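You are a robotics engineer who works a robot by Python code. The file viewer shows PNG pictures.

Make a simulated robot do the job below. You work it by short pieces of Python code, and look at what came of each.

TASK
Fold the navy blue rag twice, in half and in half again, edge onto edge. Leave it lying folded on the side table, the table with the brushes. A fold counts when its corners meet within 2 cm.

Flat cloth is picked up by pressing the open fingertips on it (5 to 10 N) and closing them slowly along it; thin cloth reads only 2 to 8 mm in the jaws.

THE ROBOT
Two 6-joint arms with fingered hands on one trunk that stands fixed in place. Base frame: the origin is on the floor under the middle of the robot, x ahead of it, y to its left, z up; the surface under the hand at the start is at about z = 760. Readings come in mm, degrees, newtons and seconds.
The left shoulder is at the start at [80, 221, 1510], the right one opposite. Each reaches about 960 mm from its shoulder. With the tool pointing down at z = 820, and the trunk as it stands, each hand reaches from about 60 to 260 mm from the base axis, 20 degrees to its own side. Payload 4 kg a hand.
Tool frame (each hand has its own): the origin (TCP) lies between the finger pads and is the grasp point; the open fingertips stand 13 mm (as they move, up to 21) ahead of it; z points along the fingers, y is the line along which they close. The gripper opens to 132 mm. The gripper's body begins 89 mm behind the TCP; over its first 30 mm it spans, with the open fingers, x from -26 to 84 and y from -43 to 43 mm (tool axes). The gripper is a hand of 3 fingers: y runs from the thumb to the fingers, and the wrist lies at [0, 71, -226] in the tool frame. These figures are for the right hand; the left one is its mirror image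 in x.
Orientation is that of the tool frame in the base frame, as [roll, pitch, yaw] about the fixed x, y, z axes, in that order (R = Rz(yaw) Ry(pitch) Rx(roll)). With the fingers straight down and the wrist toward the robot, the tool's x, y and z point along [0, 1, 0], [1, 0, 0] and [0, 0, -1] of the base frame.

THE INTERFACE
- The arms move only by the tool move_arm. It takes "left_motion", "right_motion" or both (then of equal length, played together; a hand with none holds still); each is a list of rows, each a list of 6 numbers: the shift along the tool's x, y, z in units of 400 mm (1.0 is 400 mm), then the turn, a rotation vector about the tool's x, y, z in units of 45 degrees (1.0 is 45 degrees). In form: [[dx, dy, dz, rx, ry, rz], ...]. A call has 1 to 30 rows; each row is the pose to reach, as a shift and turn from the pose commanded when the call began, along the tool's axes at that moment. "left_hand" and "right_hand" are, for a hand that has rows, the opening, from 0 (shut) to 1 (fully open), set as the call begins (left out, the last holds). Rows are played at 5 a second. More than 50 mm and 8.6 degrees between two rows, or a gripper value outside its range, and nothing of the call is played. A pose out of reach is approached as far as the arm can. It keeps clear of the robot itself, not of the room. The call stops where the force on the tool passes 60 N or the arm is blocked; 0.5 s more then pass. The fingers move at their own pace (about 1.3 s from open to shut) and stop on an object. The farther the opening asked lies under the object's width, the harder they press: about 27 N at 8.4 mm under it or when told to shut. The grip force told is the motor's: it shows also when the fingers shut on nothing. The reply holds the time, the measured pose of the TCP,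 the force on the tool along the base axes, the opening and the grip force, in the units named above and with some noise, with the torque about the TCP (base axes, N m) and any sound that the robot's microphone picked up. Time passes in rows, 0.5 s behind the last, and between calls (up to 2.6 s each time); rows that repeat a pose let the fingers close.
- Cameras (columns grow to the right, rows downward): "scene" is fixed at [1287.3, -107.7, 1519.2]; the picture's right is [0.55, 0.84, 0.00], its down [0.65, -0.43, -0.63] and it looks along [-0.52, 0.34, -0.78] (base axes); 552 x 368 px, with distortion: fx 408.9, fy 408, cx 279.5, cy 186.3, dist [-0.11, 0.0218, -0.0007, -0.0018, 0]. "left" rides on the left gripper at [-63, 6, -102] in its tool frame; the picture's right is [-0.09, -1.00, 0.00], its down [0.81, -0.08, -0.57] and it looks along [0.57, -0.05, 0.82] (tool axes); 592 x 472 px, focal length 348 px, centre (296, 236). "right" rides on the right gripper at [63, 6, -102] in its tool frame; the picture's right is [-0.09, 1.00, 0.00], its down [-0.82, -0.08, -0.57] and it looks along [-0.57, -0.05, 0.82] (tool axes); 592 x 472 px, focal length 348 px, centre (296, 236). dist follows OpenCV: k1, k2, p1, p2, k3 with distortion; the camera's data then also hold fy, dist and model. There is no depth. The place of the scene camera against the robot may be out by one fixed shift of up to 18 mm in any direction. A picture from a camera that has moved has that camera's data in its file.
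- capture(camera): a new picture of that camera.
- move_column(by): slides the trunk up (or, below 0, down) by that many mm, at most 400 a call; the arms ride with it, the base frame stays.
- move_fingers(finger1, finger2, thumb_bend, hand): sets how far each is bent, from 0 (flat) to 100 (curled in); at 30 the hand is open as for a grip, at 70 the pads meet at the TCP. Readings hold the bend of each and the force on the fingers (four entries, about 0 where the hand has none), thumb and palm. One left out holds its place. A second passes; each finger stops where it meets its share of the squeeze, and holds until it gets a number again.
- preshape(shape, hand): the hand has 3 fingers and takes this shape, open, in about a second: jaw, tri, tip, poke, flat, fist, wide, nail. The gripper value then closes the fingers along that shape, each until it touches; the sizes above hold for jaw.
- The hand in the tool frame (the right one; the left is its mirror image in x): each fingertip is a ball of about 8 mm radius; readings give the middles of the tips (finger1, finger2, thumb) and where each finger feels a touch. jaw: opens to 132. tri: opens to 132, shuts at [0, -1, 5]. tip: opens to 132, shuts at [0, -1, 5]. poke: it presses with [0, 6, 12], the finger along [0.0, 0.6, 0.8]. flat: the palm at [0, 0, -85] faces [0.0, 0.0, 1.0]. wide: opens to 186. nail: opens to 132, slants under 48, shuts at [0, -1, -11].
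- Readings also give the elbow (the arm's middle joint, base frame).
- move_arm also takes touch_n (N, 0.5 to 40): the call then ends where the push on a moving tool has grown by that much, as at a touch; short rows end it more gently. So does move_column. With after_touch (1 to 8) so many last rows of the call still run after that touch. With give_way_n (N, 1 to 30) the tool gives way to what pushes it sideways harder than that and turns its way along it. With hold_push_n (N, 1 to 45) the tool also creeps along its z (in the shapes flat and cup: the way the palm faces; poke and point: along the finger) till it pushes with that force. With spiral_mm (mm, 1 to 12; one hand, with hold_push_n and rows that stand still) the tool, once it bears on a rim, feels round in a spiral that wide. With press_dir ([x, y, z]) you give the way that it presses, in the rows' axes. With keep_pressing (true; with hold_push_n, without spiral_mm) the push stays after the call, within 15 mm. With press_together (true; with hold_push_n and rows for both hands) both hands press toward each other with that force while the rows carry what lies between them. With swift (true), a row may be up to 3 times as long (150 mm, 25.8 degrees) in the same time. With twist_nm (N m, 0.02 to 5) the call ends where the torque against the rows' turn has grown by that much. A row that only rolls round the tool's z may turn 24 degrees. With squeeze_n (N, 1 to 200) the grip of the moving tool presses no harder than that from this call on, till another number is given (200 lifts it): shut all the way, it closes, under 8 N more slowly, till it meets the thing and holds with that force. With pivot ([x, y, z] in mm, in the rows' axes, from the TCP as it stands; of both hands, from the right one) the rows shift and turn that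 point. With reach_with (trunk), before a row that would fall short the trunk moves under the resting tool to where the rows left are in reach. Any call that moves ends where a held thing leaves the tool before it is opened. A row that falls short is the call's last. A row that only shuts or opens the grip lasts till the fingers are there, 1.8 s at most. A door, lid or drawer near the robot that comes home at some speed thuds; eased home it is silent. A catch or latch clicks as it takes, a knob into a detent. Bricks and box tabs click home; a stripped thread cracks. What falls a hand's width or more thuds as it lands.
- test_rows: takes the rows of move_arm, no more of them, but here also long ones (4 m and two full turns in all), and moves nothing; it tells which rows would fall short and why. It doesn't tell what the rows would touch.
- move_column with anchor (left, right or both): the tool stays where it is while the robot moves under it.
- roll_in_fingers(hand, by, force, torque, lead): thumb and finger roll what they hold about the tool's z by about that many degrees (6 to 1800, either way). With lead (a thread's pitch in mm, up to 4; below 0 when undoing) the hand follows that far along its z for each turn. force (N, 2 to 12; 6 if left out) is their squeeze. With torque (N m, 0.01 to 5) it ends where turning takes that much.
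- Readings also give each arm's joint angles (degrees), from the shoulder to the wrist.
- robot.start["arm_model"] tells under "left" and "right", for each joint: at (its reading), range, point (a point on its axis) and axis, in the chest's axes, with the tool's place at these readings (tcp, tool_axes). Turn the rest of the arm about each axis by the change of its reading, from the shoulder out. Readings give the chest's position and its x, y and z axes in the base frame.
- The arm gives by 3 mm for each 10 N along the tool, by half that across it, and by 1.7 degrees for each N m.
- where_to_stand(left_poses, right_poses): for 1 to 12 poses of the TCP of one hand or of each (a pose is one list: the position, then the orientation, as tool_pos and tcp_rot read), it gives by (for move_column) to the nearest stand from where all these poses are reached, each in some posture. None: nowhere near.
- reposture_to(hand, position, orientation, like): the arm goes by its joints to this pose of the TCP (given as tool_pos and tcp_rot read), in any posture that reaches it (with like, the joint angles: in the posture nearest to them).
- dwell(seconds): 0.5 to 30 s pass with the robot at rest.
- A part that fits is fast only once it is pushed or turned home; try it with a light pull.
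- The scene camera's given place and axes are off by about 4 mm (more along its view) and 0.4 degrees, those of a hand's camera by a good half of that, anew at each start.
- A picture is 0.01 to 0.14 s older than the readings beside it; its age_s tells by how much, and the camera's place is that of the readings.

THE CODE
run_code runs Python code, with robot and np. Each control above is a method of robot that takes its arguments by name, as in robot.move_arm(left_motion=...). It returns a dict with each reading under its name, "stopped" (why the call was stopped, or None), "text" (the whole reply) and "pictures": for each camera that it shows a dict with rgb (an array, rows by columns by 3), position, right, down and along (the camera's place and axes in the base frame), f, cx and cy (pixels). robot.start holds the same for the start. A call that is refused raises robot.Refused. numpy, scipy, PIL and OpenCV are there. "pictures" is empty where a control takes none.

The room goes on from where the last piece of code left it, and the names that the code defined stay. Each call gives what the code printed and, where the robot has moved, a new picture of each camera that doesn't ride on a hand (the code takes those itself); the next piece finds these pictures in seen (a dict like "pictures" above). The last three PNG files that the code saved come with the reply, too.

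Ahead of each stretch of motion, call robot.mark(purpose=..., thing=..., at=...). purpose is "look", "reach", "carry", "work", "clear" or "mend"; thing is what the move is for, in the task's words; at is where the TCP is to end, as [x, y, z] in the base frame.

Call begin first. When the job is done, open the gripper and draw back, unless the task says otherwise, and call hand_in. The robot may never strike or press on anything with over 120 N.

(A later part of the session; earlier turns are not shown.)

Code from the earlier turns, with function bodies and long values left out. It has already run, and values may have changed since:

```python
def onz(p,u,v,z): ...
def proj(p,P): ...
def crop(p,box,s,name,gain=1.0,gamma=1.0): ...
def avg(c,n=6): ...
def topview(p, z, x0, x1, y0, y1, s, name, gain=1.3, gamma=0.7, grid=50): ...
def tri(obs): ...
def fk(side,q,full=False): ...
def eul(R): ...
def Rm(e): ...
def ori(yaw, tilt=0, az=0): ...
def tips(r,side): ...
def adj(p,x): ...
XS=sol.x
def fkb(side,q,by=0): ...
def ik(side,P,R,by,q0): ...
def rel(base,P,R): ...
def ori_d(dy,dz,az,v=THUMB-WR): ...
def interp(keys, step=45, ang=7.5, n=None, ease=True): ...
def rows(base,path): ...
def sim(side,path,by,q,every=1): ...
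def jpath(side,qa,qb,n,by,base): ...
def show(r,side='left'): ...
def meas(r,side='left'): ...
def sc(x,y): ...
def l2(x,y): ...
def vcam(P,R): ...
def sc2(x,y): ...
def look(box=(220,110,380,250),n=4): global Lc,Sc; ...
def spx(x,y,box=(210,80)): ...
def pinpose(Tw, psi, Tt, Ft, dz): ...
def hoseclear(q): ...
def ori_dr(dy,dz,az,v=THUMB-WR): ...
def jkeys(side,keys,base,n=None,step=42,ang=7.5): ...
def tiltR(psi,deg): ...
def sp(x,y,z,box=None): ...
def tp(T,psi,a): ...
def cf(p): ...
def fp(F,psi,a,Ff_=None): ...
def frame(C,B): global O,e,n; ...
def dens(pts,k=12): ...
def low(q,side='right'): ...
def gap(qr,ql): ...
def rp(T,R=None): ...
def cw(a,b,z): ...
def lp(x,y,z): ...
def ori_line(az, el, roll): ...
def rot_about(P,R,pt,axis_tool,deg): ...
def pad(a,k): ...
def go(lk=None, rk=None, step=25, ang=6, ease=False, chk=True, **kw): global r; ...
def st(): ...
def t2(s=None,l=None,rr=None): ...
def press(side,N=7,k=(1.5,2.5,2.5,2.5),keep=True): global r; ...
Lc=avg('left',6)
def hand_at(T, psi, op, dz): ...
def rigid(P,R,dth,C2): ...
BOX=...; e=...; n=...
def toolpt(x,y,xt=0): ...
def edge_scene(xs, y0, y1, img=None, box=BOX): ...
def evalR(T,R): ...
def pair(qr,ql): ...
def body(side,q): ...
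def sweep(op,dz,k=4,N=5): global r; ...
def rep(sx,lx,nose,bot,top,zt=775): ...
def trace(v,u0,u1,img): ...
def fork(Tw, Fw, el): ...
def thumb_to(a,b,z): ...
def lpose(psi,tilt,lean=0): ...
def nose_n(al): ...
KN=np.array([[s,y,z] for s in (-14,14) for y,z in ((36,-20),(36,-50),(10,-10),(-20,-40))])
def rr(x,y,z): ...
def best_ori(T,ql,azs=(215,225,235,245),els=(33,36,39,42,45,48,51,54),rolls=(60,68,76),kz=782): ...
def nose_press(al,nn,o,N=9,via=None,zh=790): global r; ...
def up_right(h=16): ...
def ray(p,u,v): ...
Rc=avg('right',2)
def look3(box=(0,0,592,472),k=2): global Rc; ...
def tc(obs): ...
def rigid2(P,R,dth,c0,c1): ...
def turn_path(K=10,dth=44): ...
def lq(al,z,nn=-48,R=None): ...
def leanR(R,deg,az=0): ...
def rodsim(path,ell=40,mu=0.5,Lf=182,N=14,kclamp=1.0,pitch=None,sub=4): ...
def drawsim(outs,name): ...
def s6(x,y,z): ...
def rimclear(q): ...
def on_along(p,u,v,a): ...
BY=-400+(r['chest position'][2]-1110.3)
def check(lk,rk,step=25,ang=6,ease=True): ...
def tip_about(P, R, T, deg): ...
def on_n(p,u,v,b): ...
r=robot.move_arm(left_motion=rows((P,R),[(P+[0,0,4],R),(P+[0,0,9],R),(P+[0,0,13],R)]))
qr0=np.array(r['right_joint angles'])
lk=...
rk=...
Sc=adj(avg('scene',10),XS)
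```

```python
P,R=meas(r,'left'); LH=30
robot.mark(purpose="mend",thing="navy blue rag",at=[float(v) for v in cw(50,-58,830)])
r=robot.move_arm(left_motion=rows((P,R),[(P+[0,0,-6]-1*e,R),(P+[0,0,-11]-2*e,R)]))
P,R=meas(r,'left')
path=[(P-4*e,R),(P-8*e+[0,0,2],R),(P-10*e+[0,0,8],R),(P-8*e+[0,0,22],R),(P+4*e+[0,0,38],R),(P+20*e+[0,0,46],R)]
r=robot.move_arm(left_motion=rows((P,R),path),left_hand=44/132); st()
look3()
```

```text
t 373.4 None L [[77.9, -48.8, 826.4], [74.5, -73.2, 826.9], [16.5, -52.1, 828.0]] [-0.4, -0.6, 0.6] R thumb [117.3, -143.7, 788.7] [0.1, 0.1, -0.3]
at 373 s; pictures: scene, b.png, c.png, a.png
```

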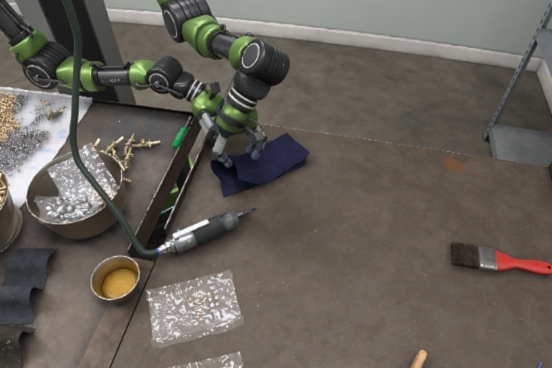

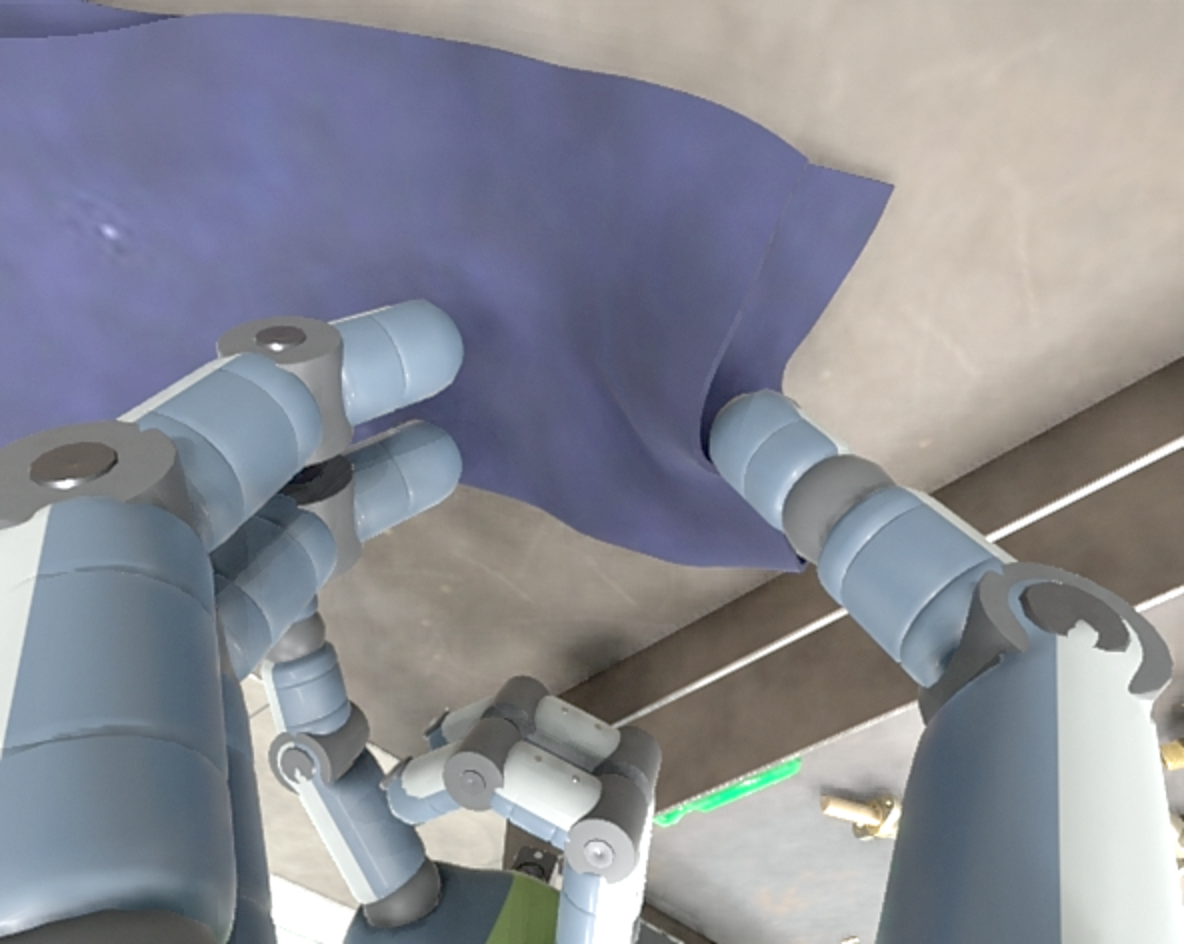

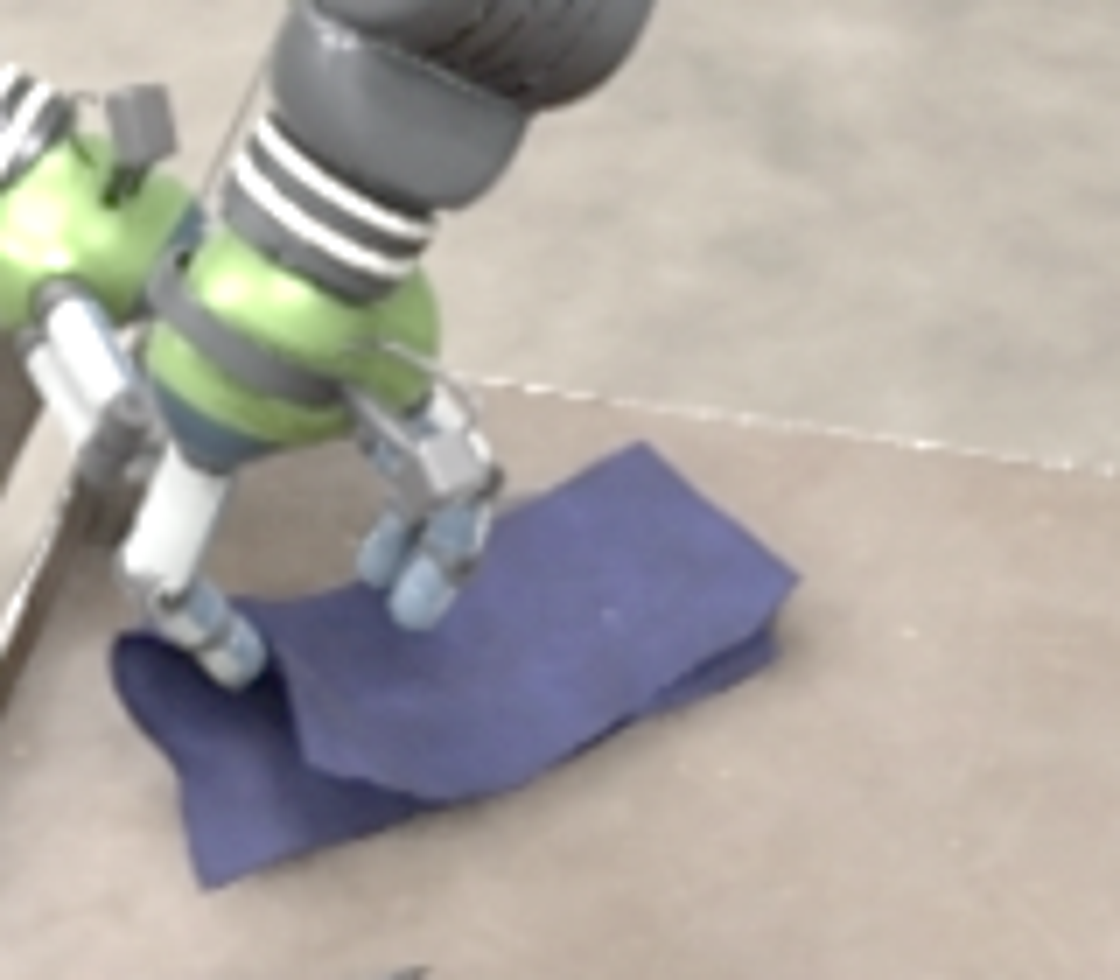

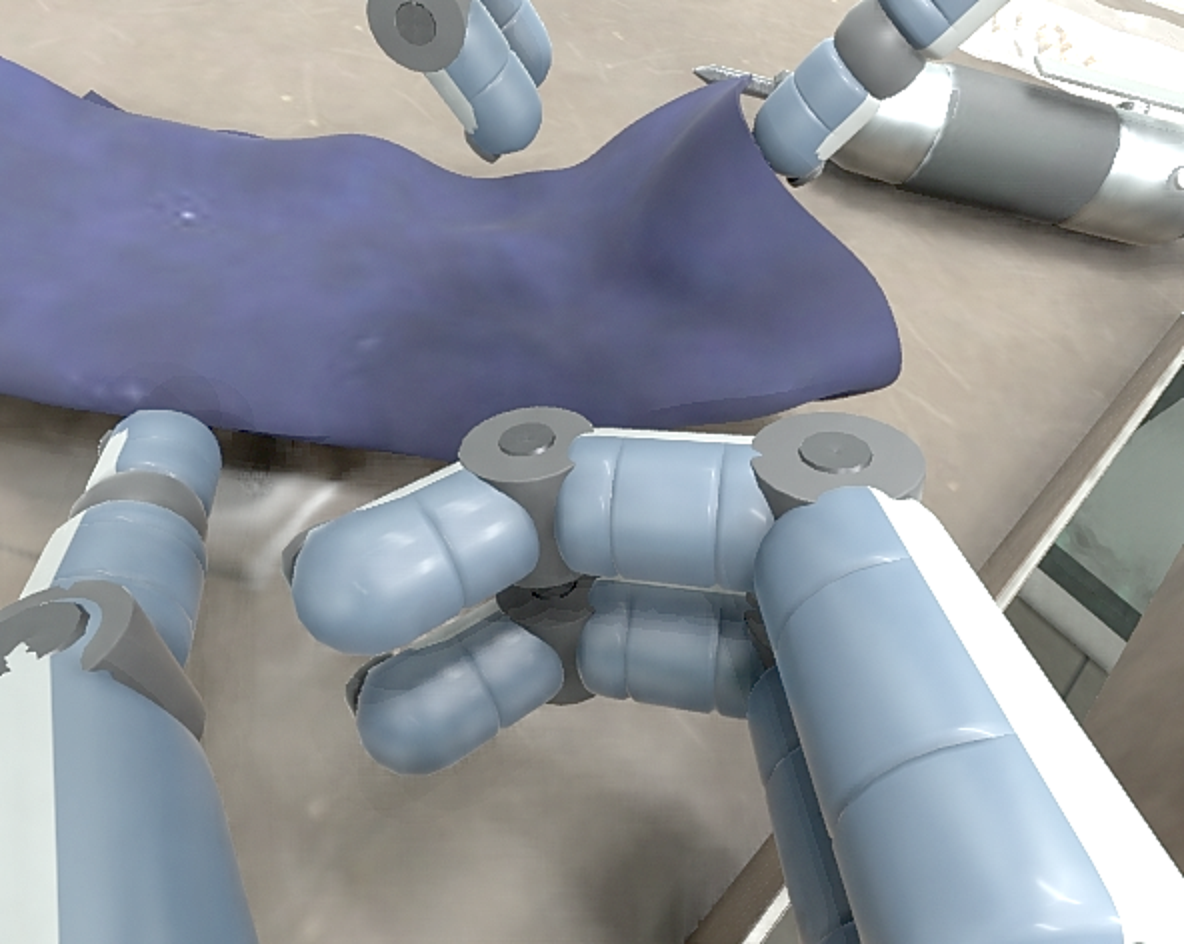

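```python
P,R=meas(r,'left')
lk=[(P-3*e+[0,0,18],R),(P+6*e+[0,0,36],ori(94)),(P+35*e+[0,0,42],ori(102))]
robot.mark(purpose="mend",thing="navy blue rag",at=[float(v) for v in lk[-1][0]])
go(lk=lk,step=16,ease=True)
look3()
```

```text
rows 7 err 0.0 gap 40.0 hose 220.0 low 837.0
t 375.2 None L [[115.4, -56.0, 866.4], [106.9, -79.2, 866.7], [54.7, -46.1, 867.2]] [0.0, 0.2, 0.4] R thumb [117.3, -143.8, 788.8] [-0.7, 0.1, 0.3]
at 375 s; pictures: scene, b.png, c.png, a.png
```

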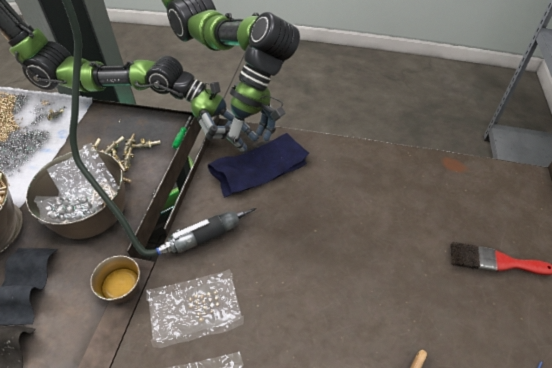

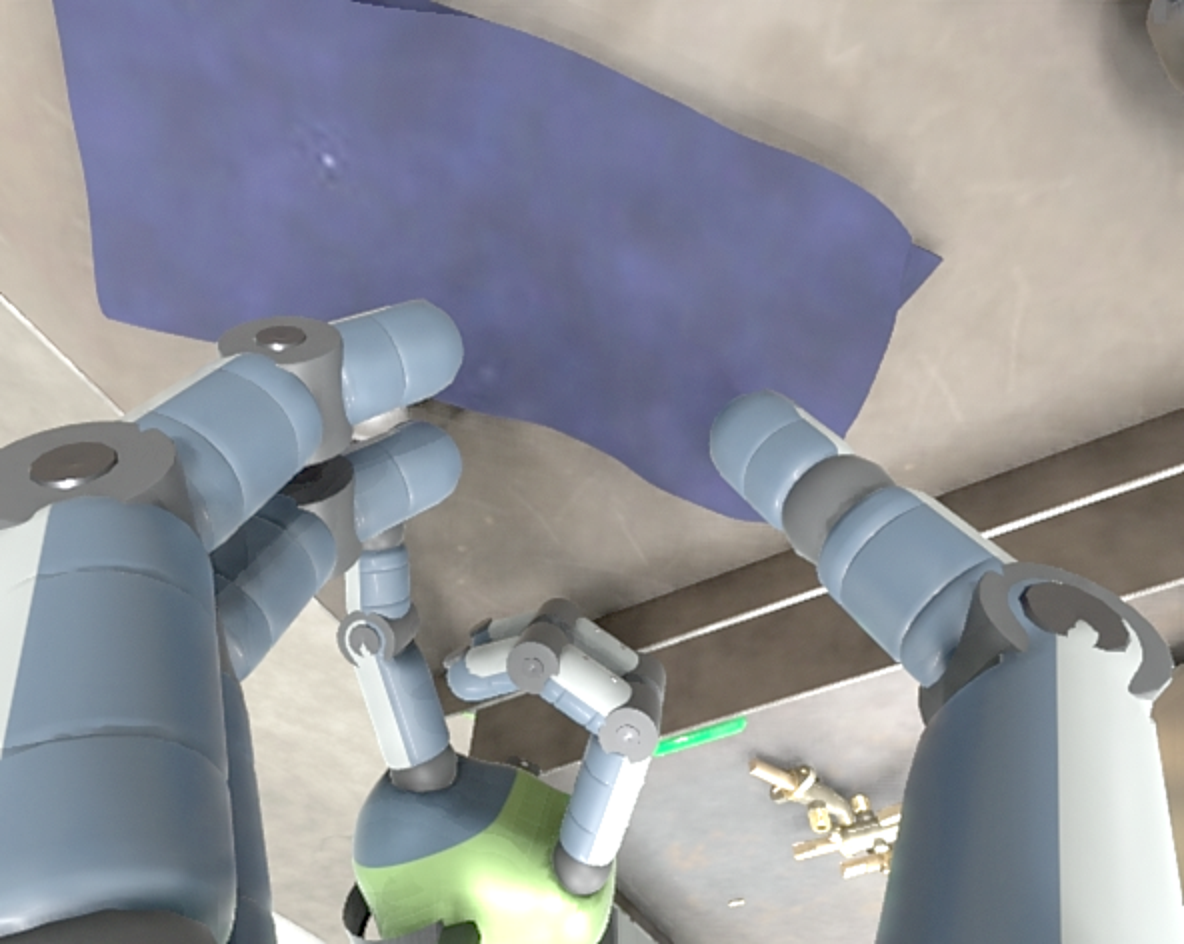

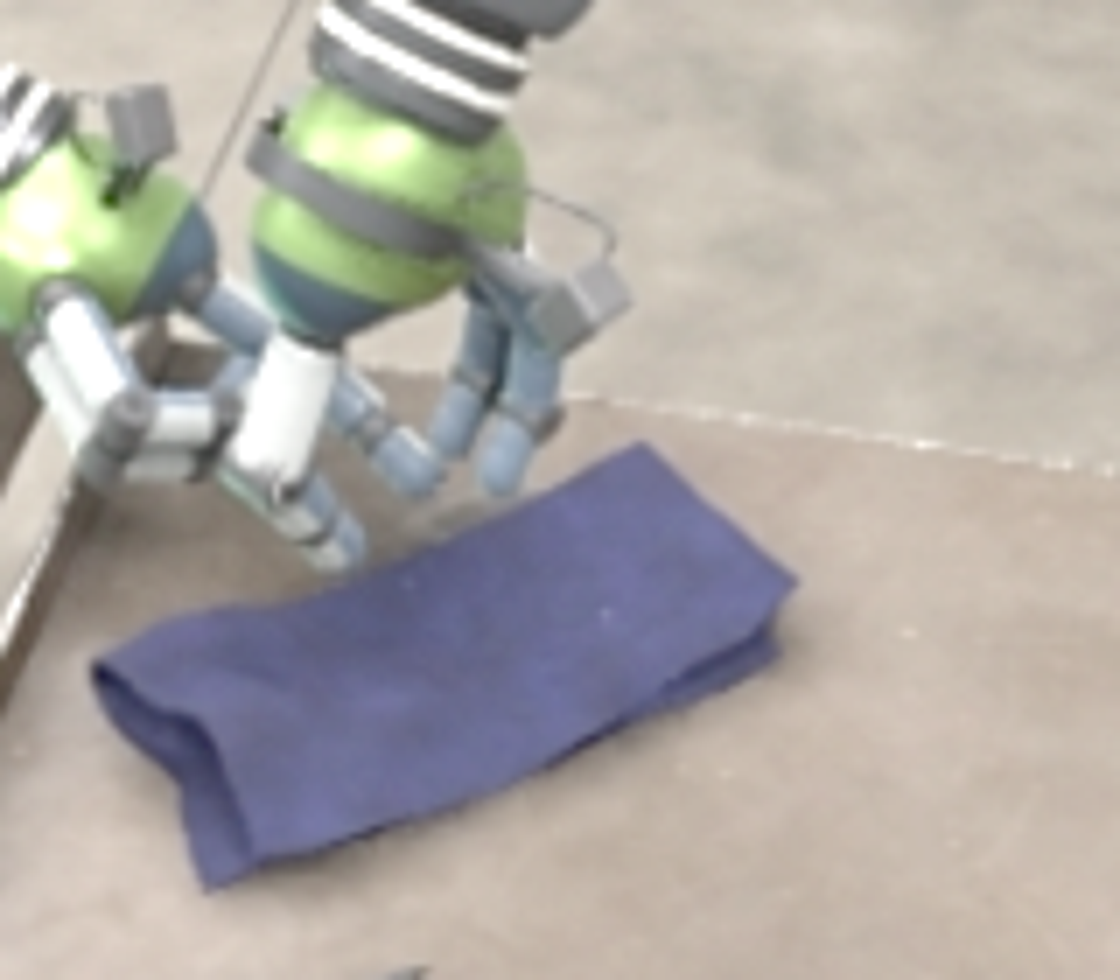

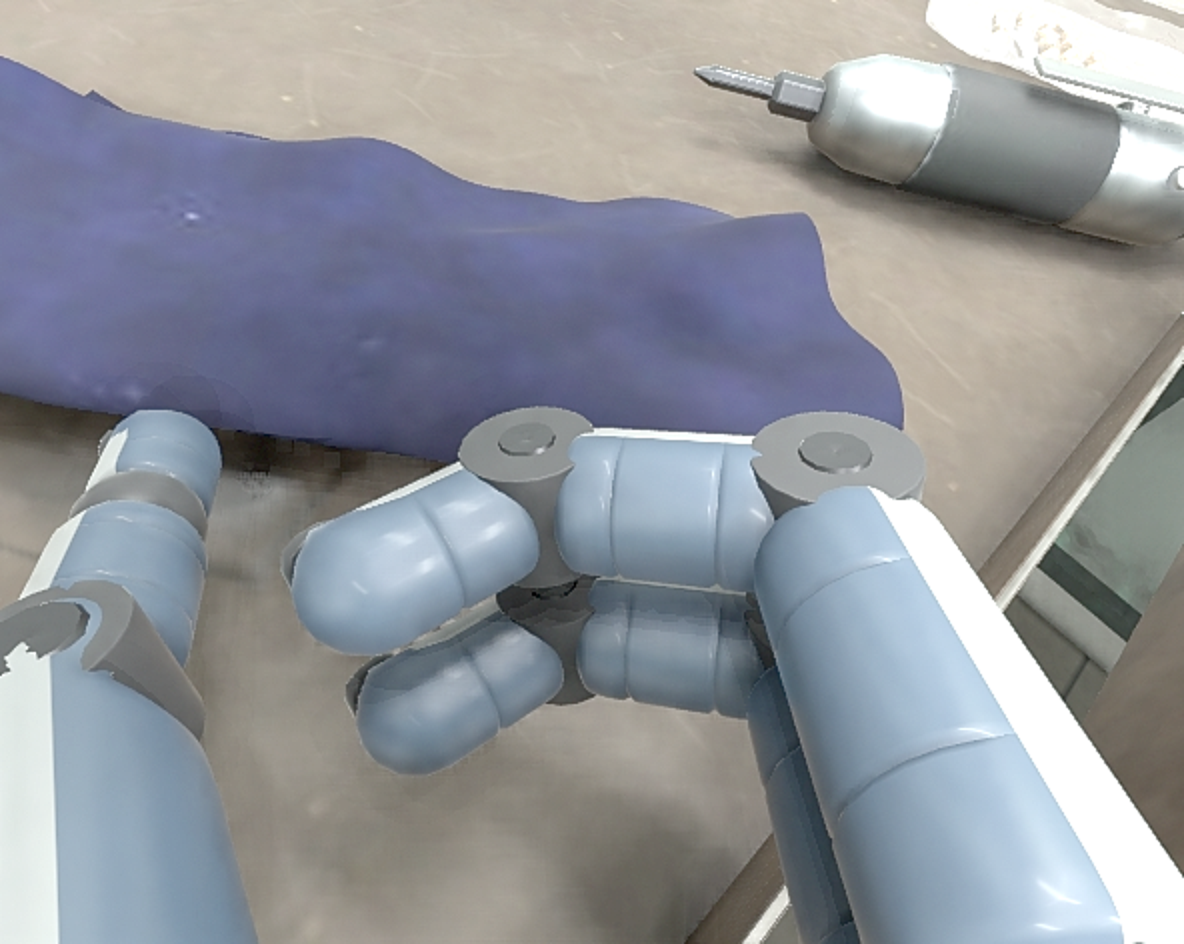

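```python
Cw=tri([(Sc,*spx(206,891,BOX[:2])),(Lc,*l2(942,259))]); Bw=tri([(Sc,*spx(781,654,BOX[:2])),(Rc,*l2(92,91))]); print(Cw,Bw)
frame([Cw[0][0],Cw[0][1],0],Bw[0])
print('A',[cf(sp(801,581,z)).tolist() for z in (778,784)],'D',t2(s=(254,861),l=(912,242)),'NL',t2(s=(644,440),l=(104,316)),'NR',cf(sp(92,662,783)),'speck',t2(s=(607,614),l=(329,160),rr=(192,216)))
print('mark2',rr(135,392,778),'mark3',t2(s=(409,584),l=(487,373),rr=(372,343)))
print('hem',[rr(x,y,772).tolist() for x,y in [(0,395),(100,413),(230,432),(350,447),(460,460)]])
print('hem L',[lp(x,y,778).tolist() for x,y in [(220,343),(440,402),(540,424),(620,462),(690,502),(760,521)]])
print('free bottom',[cf(sp(x,y,766)).tolist() for x,y in [(700,692),(620,730),(540,773),(420,820),(300,862)]])
print('top free',[lp(x,y,z).tolist() for x,y,z in [(352,2,775),(480,18,778),(600,66,786),(750,138,778),(850,182,778)]])
print('end top L',[lp(x,y,z).tolist() for x,y,z in [(55,5,779),(85,170,779),(97,290,780)]])
Sc=adj(avg('scene',10),XS); crop(Sc,(203,125,318,205),10,'c.png',2.4,0.75)
```

```text
(array([747.6, 113.6, 763.9]), [0.6, 0.6]) (array([767.7, 335.7, 768.6]), [2.2, 2.2])
axis 84.8 C [747.6 113.6   0. ] B [767.7 335.7 768.6] [223.   -0.  768.6]
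A [[240.0, -18.5, 778.0], [236.7, -13.8, 784.0]] D ([16.8, 2.1, 772.9], 1.2) NL ([225.5, -108.4, 778.2], 0.2) NR [  0.8 -95.7 783. ] speck ([175.3, -42.7, 770.7], 0.8)
mark2 [ 160.6 -104.5  778. ] mark3 ([116.2, -80.7, 780.9], 1.6)
hem [[188.0, -108.2, 772.0], [168.3, -107.6, 772.0], [142.3, -105.7, 772.0], [117.4, -103.3, 772.0], [93.6, -100.7, 772.0]]
hem L [[193.1, -104.3, 778.0], [125.9, -98.2, 778.0], [93.5, -93.5, 778.0], [63.4, -97.1, 778.0], [33.7, -103.1, 778.0], [6.6, -101.0, 778.0]]
free bottom [[187.6, 1.8, 766.0], [154.4, 4.2, 766.0], [121.0, 8.5, 766.0], [75.7, 8.0, 766.0], [32.4, 5.6, 766.0]]
top free [[174.1, -3.4, 775.0], [144.8, 5.5, 778.0], [115.2, 7.9, 786.0], [73.2, 7.4, 778.0], [43.5, 8.3, 778.0]]
end top L [[236.8, -30.1, 779.0], [230.4, -66.3, 779.0], [226.7, -99.5, 780.0]]
at 375 s; pictures: c.png
```

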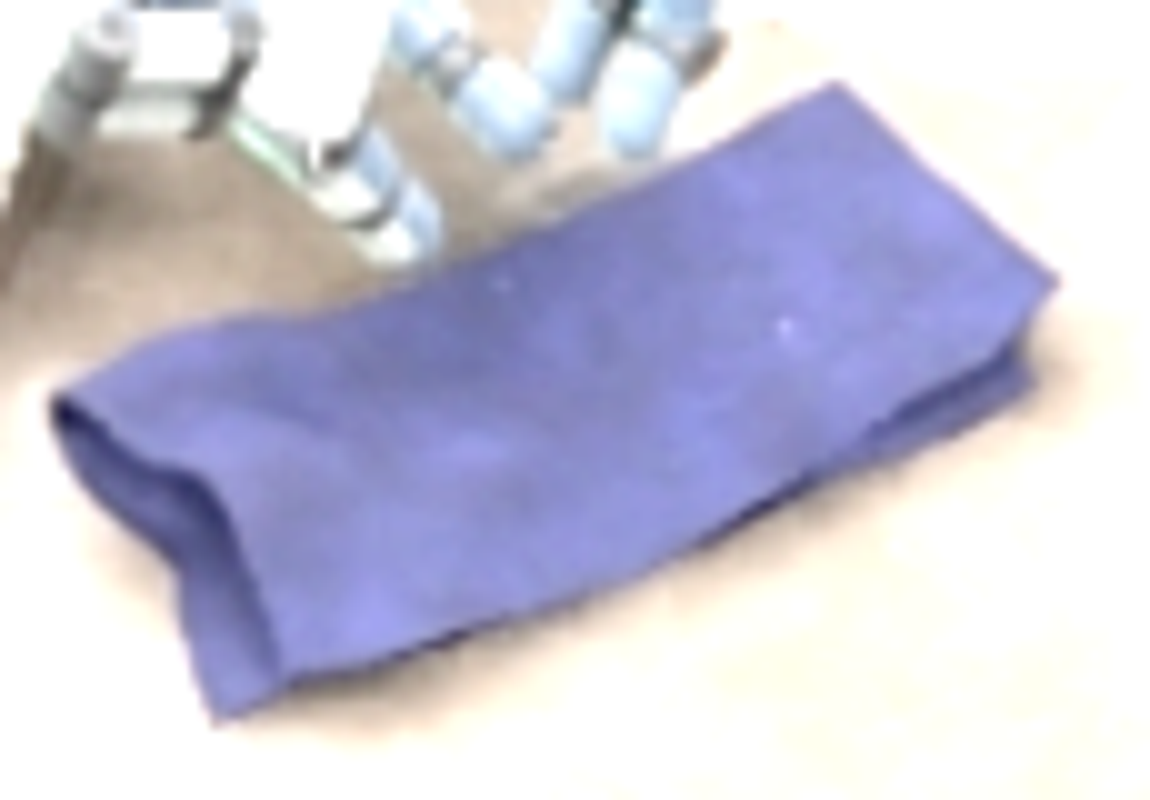

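```python
AX=84.8; LH=30
ql0=np.array(r['left_joint angles']); qr0=np.array(r['right_joint angles'])
Lm=hand_at(cw(213,-3.5,771),135,44,5); qm,e1=ik('left',*Lm,BY,ql0); print(qm.round(),e1,[cf(Lm[0]+Lm[1]@np.array(t)).tolist() for t in ([12,30,5],[-12,30,5])])
for T in [(135,-12),(110,-12),(60,-14),(15,-15)]:
    print(T,best_ori(cw(*T,773),qm,azs=(205,215,225,235),els=(30,35,40,45,50),rolls=(76,90),kz=795))
lk=[(cw(150,-48,850),ori(116)),(cw(205,-30,818),ori(130)),hand_at(cw(213,0,792),135,44,5)]
rk=[rp(cw(117,-122,808),ori_line(214,31,90)),rp(cw(122,-70,815),ori_line(217,36,86)),rp(cw(130,-18,803),ori_line(220,40,84))]
a,b=check(lk,rk,22,6)
```

```text
[ 14.  48.   0.  46.  30. -77. 118.] 5.039508754239412e-13 [[242.4, -57.5, 776.0], [260.8, -42.1, 776.0]]
(135, -12) [(59, 235, 50, 90, 966, 808), (59, 235, 50, 76, 966, 798), (59, 235, 45, 90, 944, 804)]
(110, -12) [(81, 235, 50, 90, 949, 808), (81, 235, 50, 76, 949, 798), (81, 235, 45, 90, 930, 804)]
(60, -14) [(128, 235, 50, 90, 919, 808), (128, 235, 50, 76, 919, 798), (128, 235, 45, 90, 904, 804)]
(15, -15) [(172, 225, 50, 90, 888, 808), (172, 225, 50, 76, 888, 798), (172, 225, 45, 90, 875, 804)]
[106.0, -40.0, 869.0] [132.0, -122.0, 794.0] 0.0 0.0 (52, 'fa7') low 838 rim 30 hose 211 kn 810
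[119.0, -44.0, 864.0] [120.0, -122.0, 804.0] 0.0 0.0 (59, 'fa7') low 837 rim 42 hose 197 kn 821
[136.0, -47.0, 856.0] [117.0, -120.0, 810.0] 0.0 0.0 (56, 'thumb') low 839 rim 52 hose 187 kn 827
[153.0, -48.0, 849.0] [118.0, -106.0, 813.0] 0.0 0.0 (49, 'thumb') low 846 rim 60 hose 173 kn 831
[169.0, -45.0, 840.0] [120.0, -85.0, 814.0] 0.0 0.0 (46, 'thumb') low 857 rim 69 hose 155 kn 833
[185.0, -38.0, 831.0] [122.0, -67.0, 815.0] 0.0 0.0 (43, 'thumb') low 868 rim 78 hose 142 kn 834
[200.0, -32.0, 821.0] [124.0, -51.0, 813.0] 0.0 0.0 (48, 'thumb') low 879 rim 85 hose 131 kn 833
[216.0, -27.0, 811.0] [127.0, -35.0, 809.0] 0.0 0.0 (55, 'thumb') low 891 rim 91 hose 121 kn 829
[227.0, -24.0, 803.0] [129.0, -23.0, 805.0] 0.0 0.0 (61, 'thumb') low 902 rim 96 hose 114 kn 826
[232.0, -23.0, 799.0] [130.0, -18.0, 803.0] 0.0 0.0 (63, 'thumb') low 908 rim 98 hose 111 kn 824
at 375 s; pictures: none, as the robot has not moved
```

```python
robot.mark(purpose="mend",thing="navy blue rag",at=[float(v) for v in lk[-1][0]])
go(lk,rk,step=22,ang=6,ease=True)
look3()
```

```text
rows 10 err 0.0 gap 43.0 hose 111.0 low 837.0
t 377.7 None L [[258.4, -37.6, 796.9], [239.5, -53.5, 797.4], [210.5, 0.8, 792.3]] [-0.1, 0.4, -0.6] R thumb [131.8, -19.8, 802.6] [-0.4, 0.8, -0.3]
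at 378 s; pictures: scene, b.png, c.png, a.png
```

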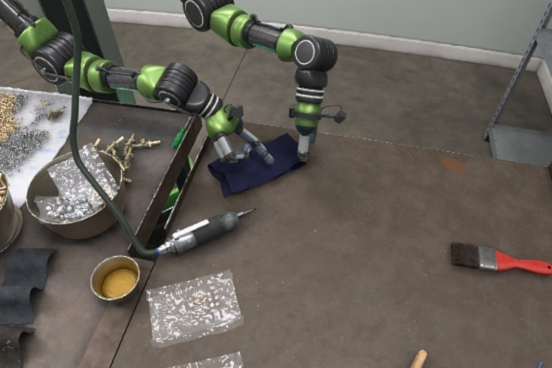

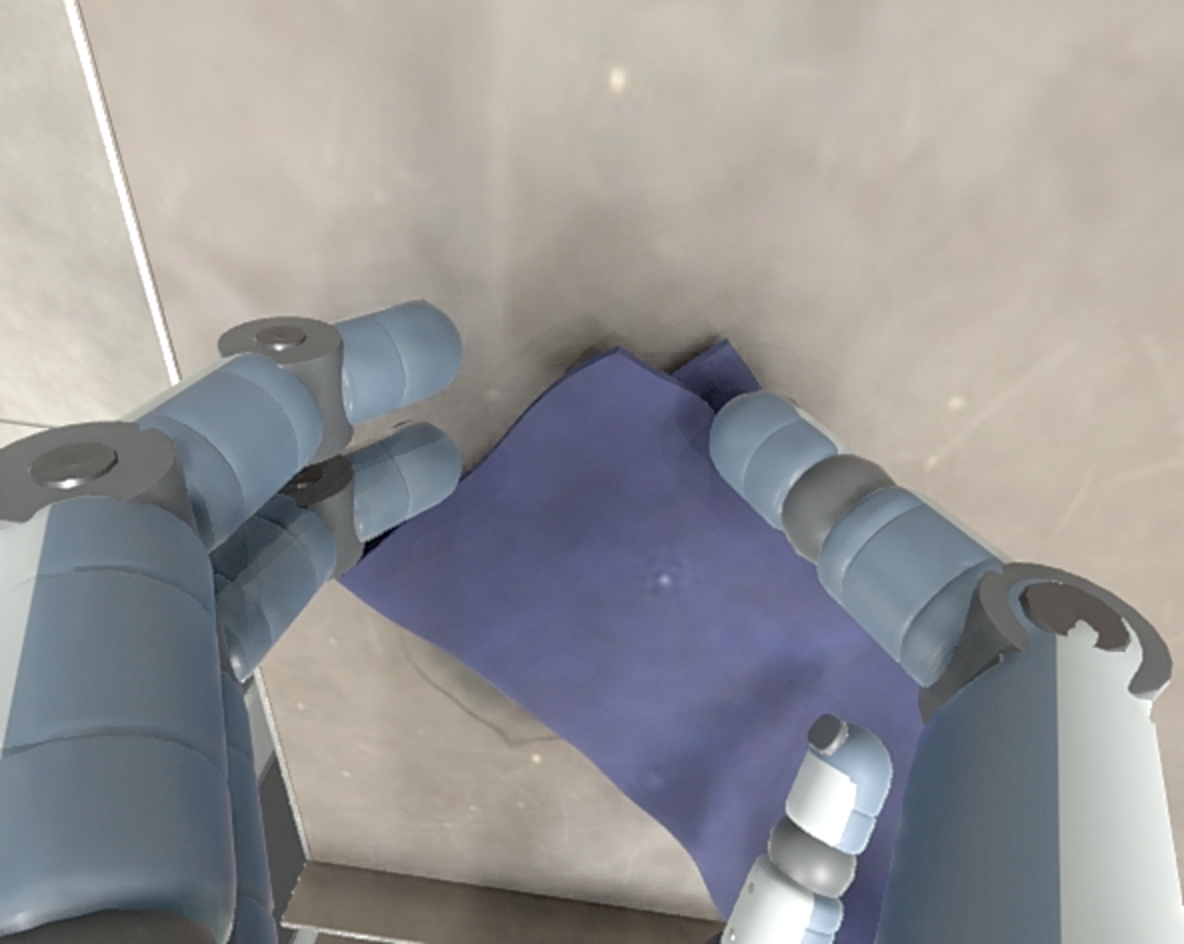

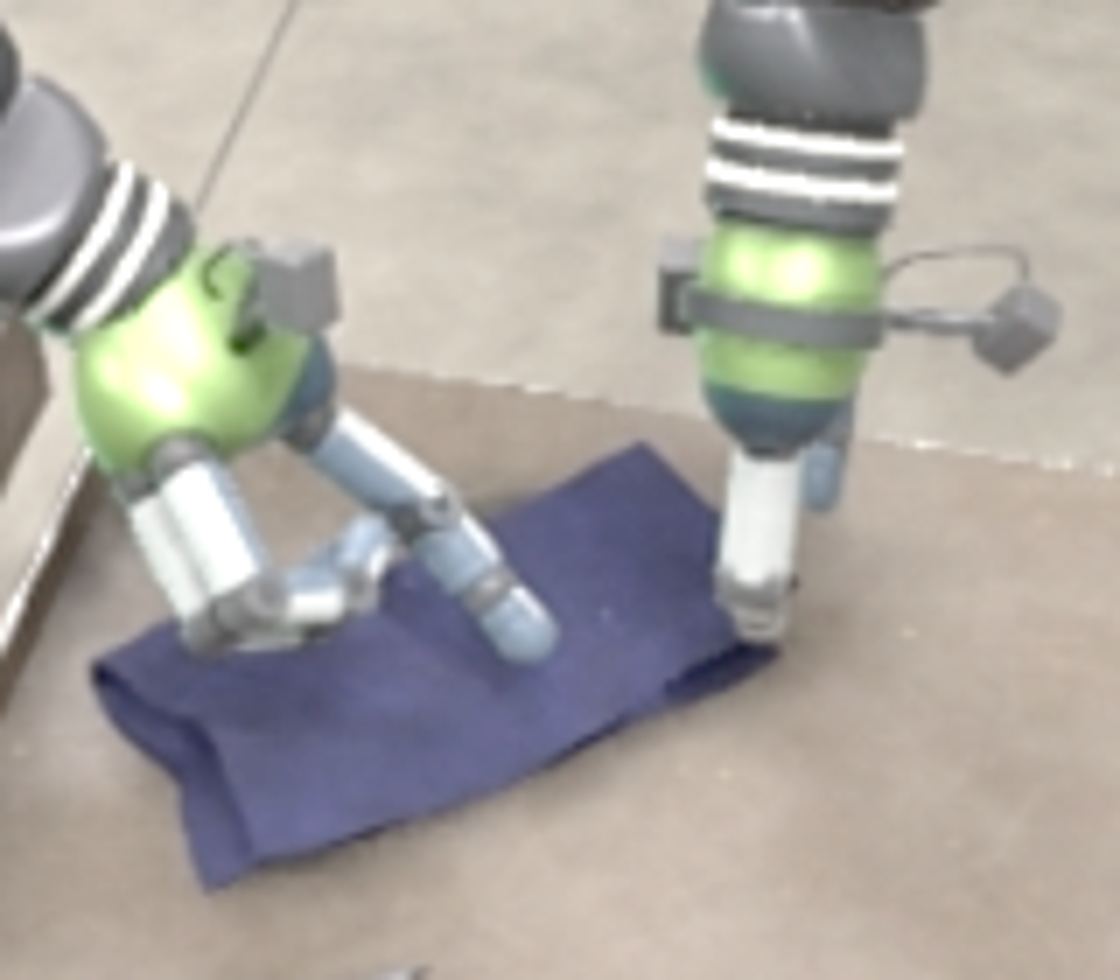

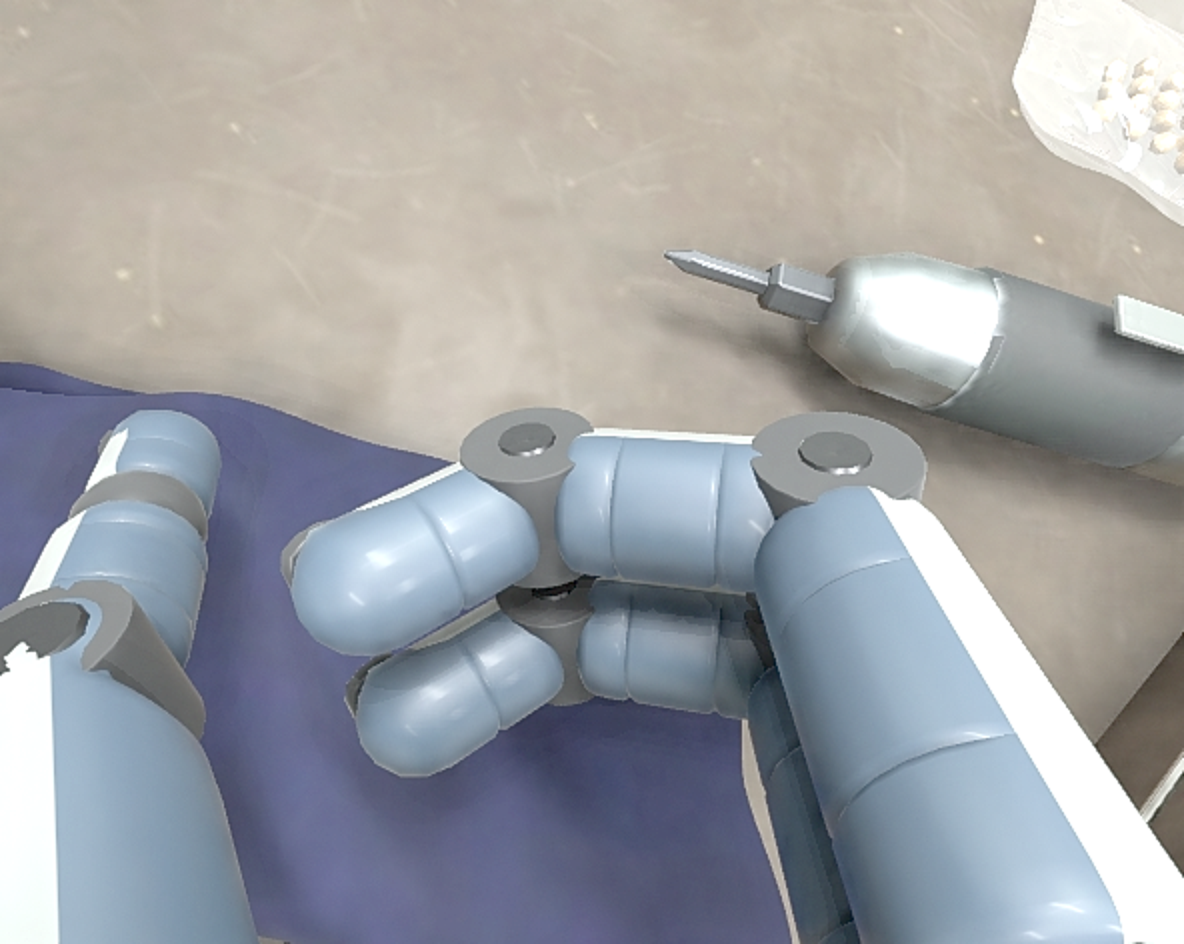

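```python
print('B',t2(s=(781,654),l=(726,339)),[lp(726,339,z).tolist() for z in (764,768)],'bottom edge',lp(760,388,765))
print('A',[lp(618,347,z).tolist() for z in (778,784)],'top edge',[lp(x,y,z).tolist() for x,y,z in [(672,375,778),(715,410,776),(800,545,775)]])
print('NL',t2(s=(644,440),l=(336,579)))
crop(Lc,(150,150,430,310),4,'b.png',1.9,0.6)
```

```text
B ([220.5, 0.8, 768.4], 0.4) [[218.4, -0.2, 764.0], [220.1, 0.5, 768.0]] bottom edge [2.052e+02 7.000e-01 7.650e+02]
A [[233.6, -15.9, 778.0], [235.6, -14.0, 784.0]] top edge [[223.1, -10.2, 778.0], [211.1, -7.4, 776.0], [169.7, -8.3, 775.0]]
NL ([221.9, -102.6, 785.3], 0.6)
at 378 s; pictures: b.png
```

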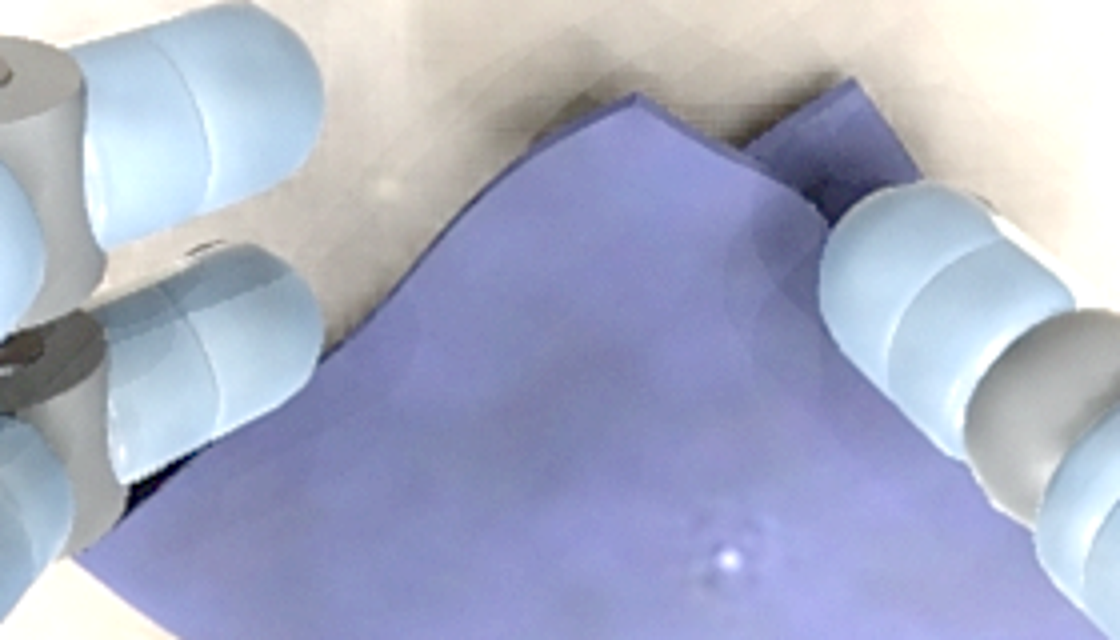

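```python
lk=[hand_at(cw(213,2.5,782),135,44,5),hand_at(cw(214,0,776.5),135,44,5),hand_at(cw(214,-4.3,774.5),135,44,5)]
o2=ori_line(220,40,84)
rk=[rp(cw(131,-16,794),o2),rp(cw(130,-14,785),o2),rp(cw(128,-13,778),o2)]
robot.mark(purpose="mend",thing="navy blue rag",at=[float(v) for v in lk[-1][0]])
go(lk,rk,step=7,chk=False)
press('left',6,k=(1,2,2,2)); print(r['left_finger forces'])
look3(); crop(Lc,(150,150,430,310),4,'b.png',1.9,0.6)
```

```text
t 379.0 None L [[262.6, -42.9, 780.2], [243.8, -58.9, 780.5], [214.7, -4.6, 775.9]] [-0.1, 0.0, -0.1] R thumb [126.8, -14.1, 777.0] [0.7, -0.4, -0.8]
t 380.3 None L [[261.5, -42.0, 775.6], [242.7, -58.0, 775.8], [213.1, -4.2, 770.9]] [-0.7, -0.9, 7.1] R thumb [126.3, -13.9, 776.8] [-0.4, -0.4, 0.0]
[0.0, 0.0, 0.1, 0.0, 0.0, 0.0]
at 380 s; pictures: scene, c.png, a.png, b.png
```

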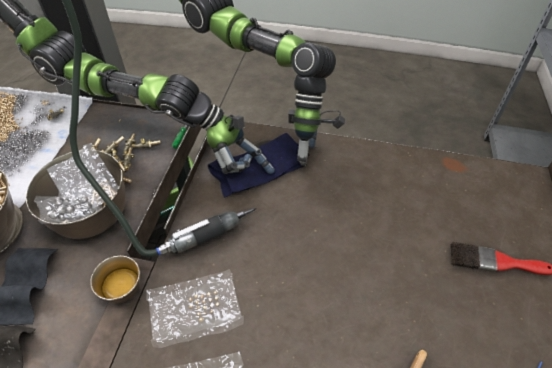

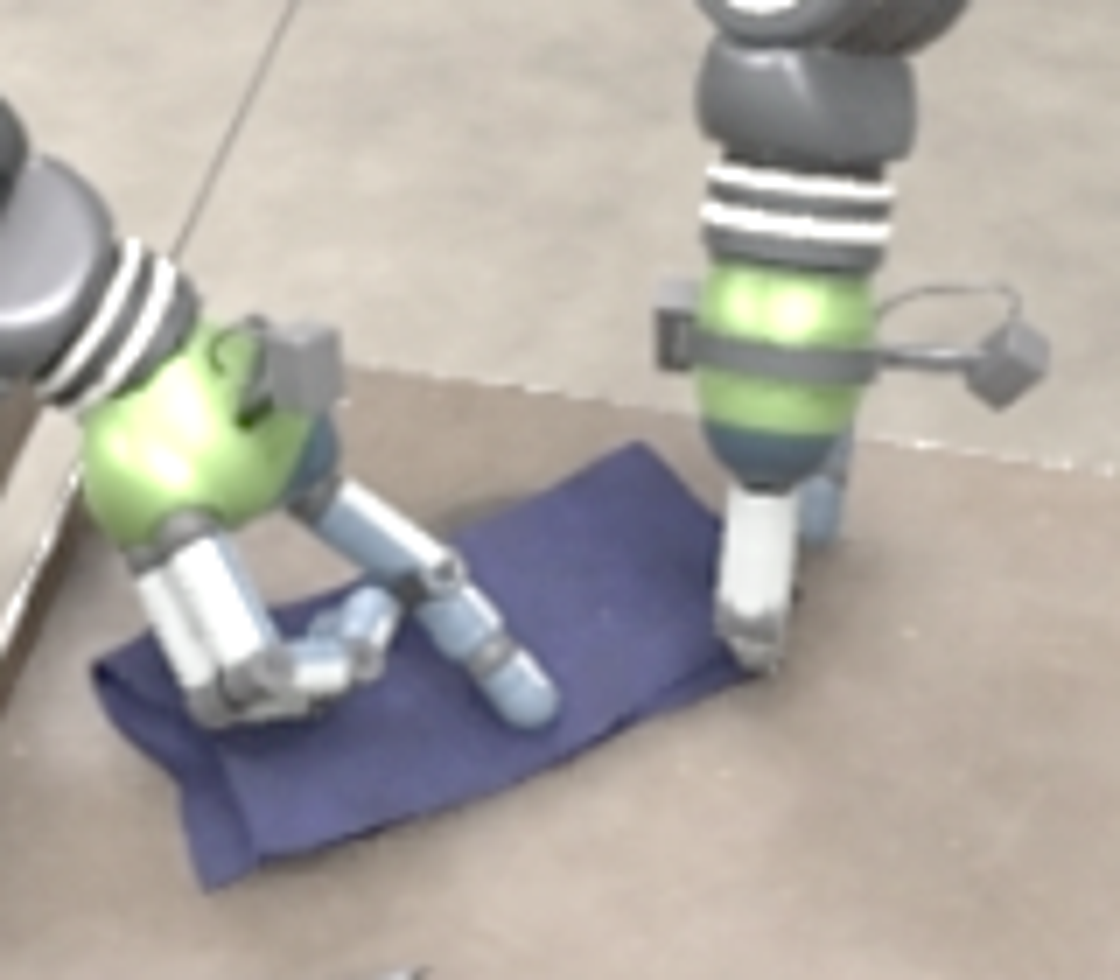

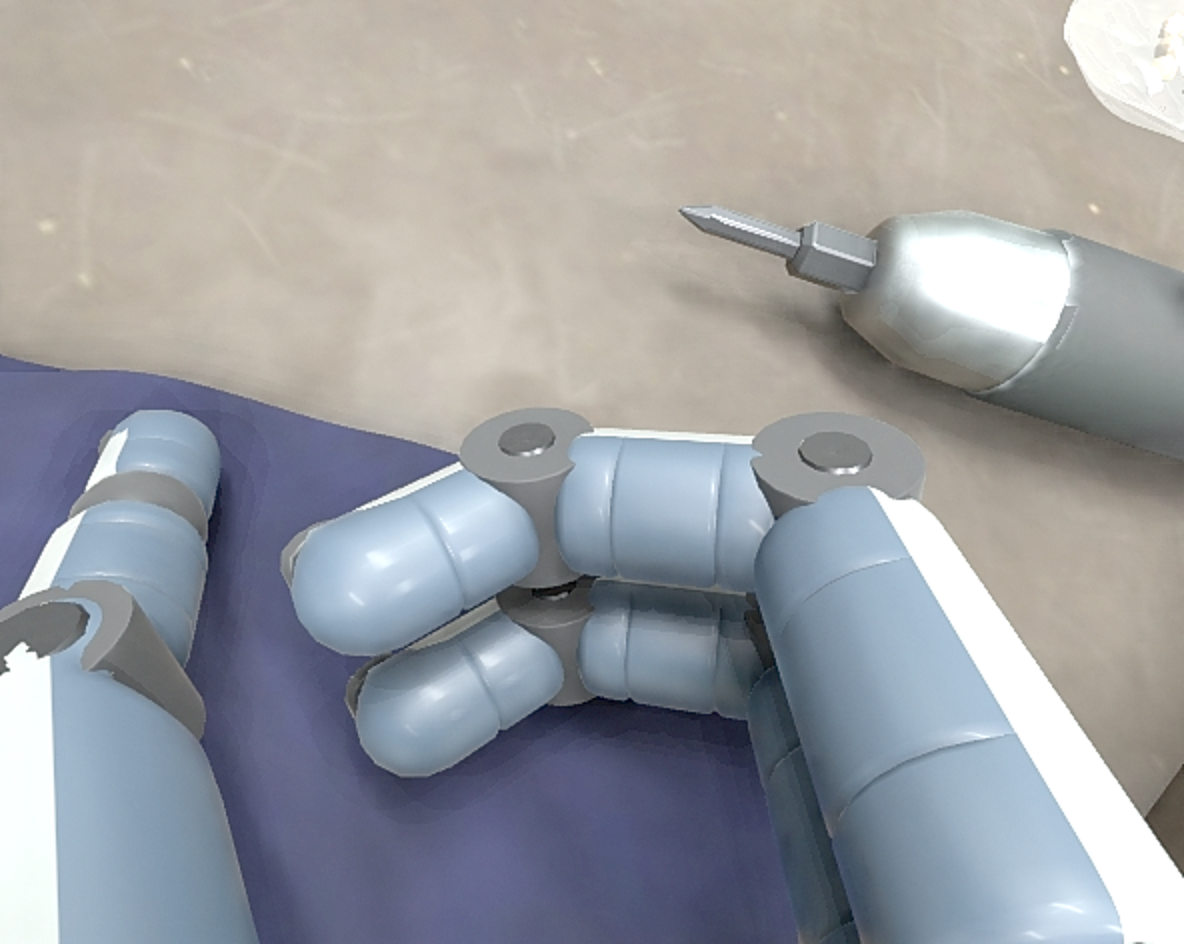

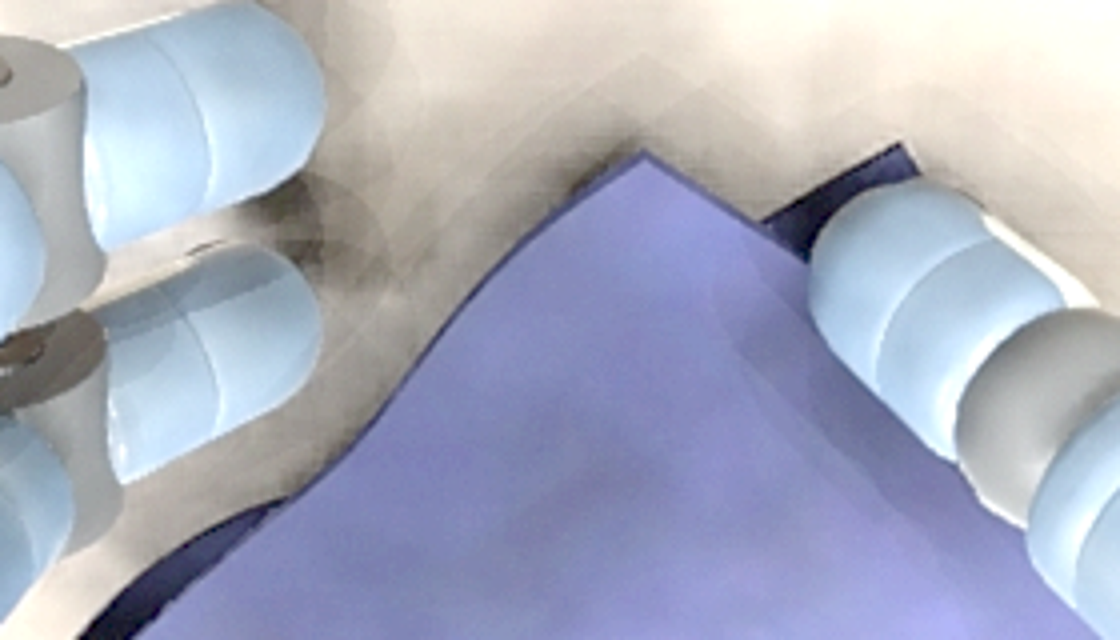

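```python
press('right',2,k=(2,3,3.5))
P,R=meas(r,'right')
robot.mark(purpose="mend",thing="navy blue rag",at=[float(v) for v in P-17*e+2*n])
r=robot.move_arm(right_motion=rows((P,R),[(P+(-17*e+2*n)*s,R) for s in (0.15,0.35,0.55,0.75,0.92,1)]),hold_push_n=2,press_dir=(R.T@np.array([0,0,-1.])).tolist(),keep_pressing=True); st()
look3()
```

```text
t 381.2 None L [[261.8, -42.4, 776.0], [243.0, -58.4, 776.2], [213.3, -3.6, 772.2]] [-0.7, 1.0, 6.5] R thumb [127.2, -13.1, 772.9] [0.8, 0.6, 0.2]
t 383.1 None L [[262.3, -41.3, 776.2], [243.5, -57.4, 776.5], [213.1, -1.7, 772.1]] [-0.1, -0.9, 7.3] R thumb [110.5, -11.7, 772.5] [0.4, 1.2, 2.2]
at 383 s; pictures: scene, b.png, c.png, a.png
```

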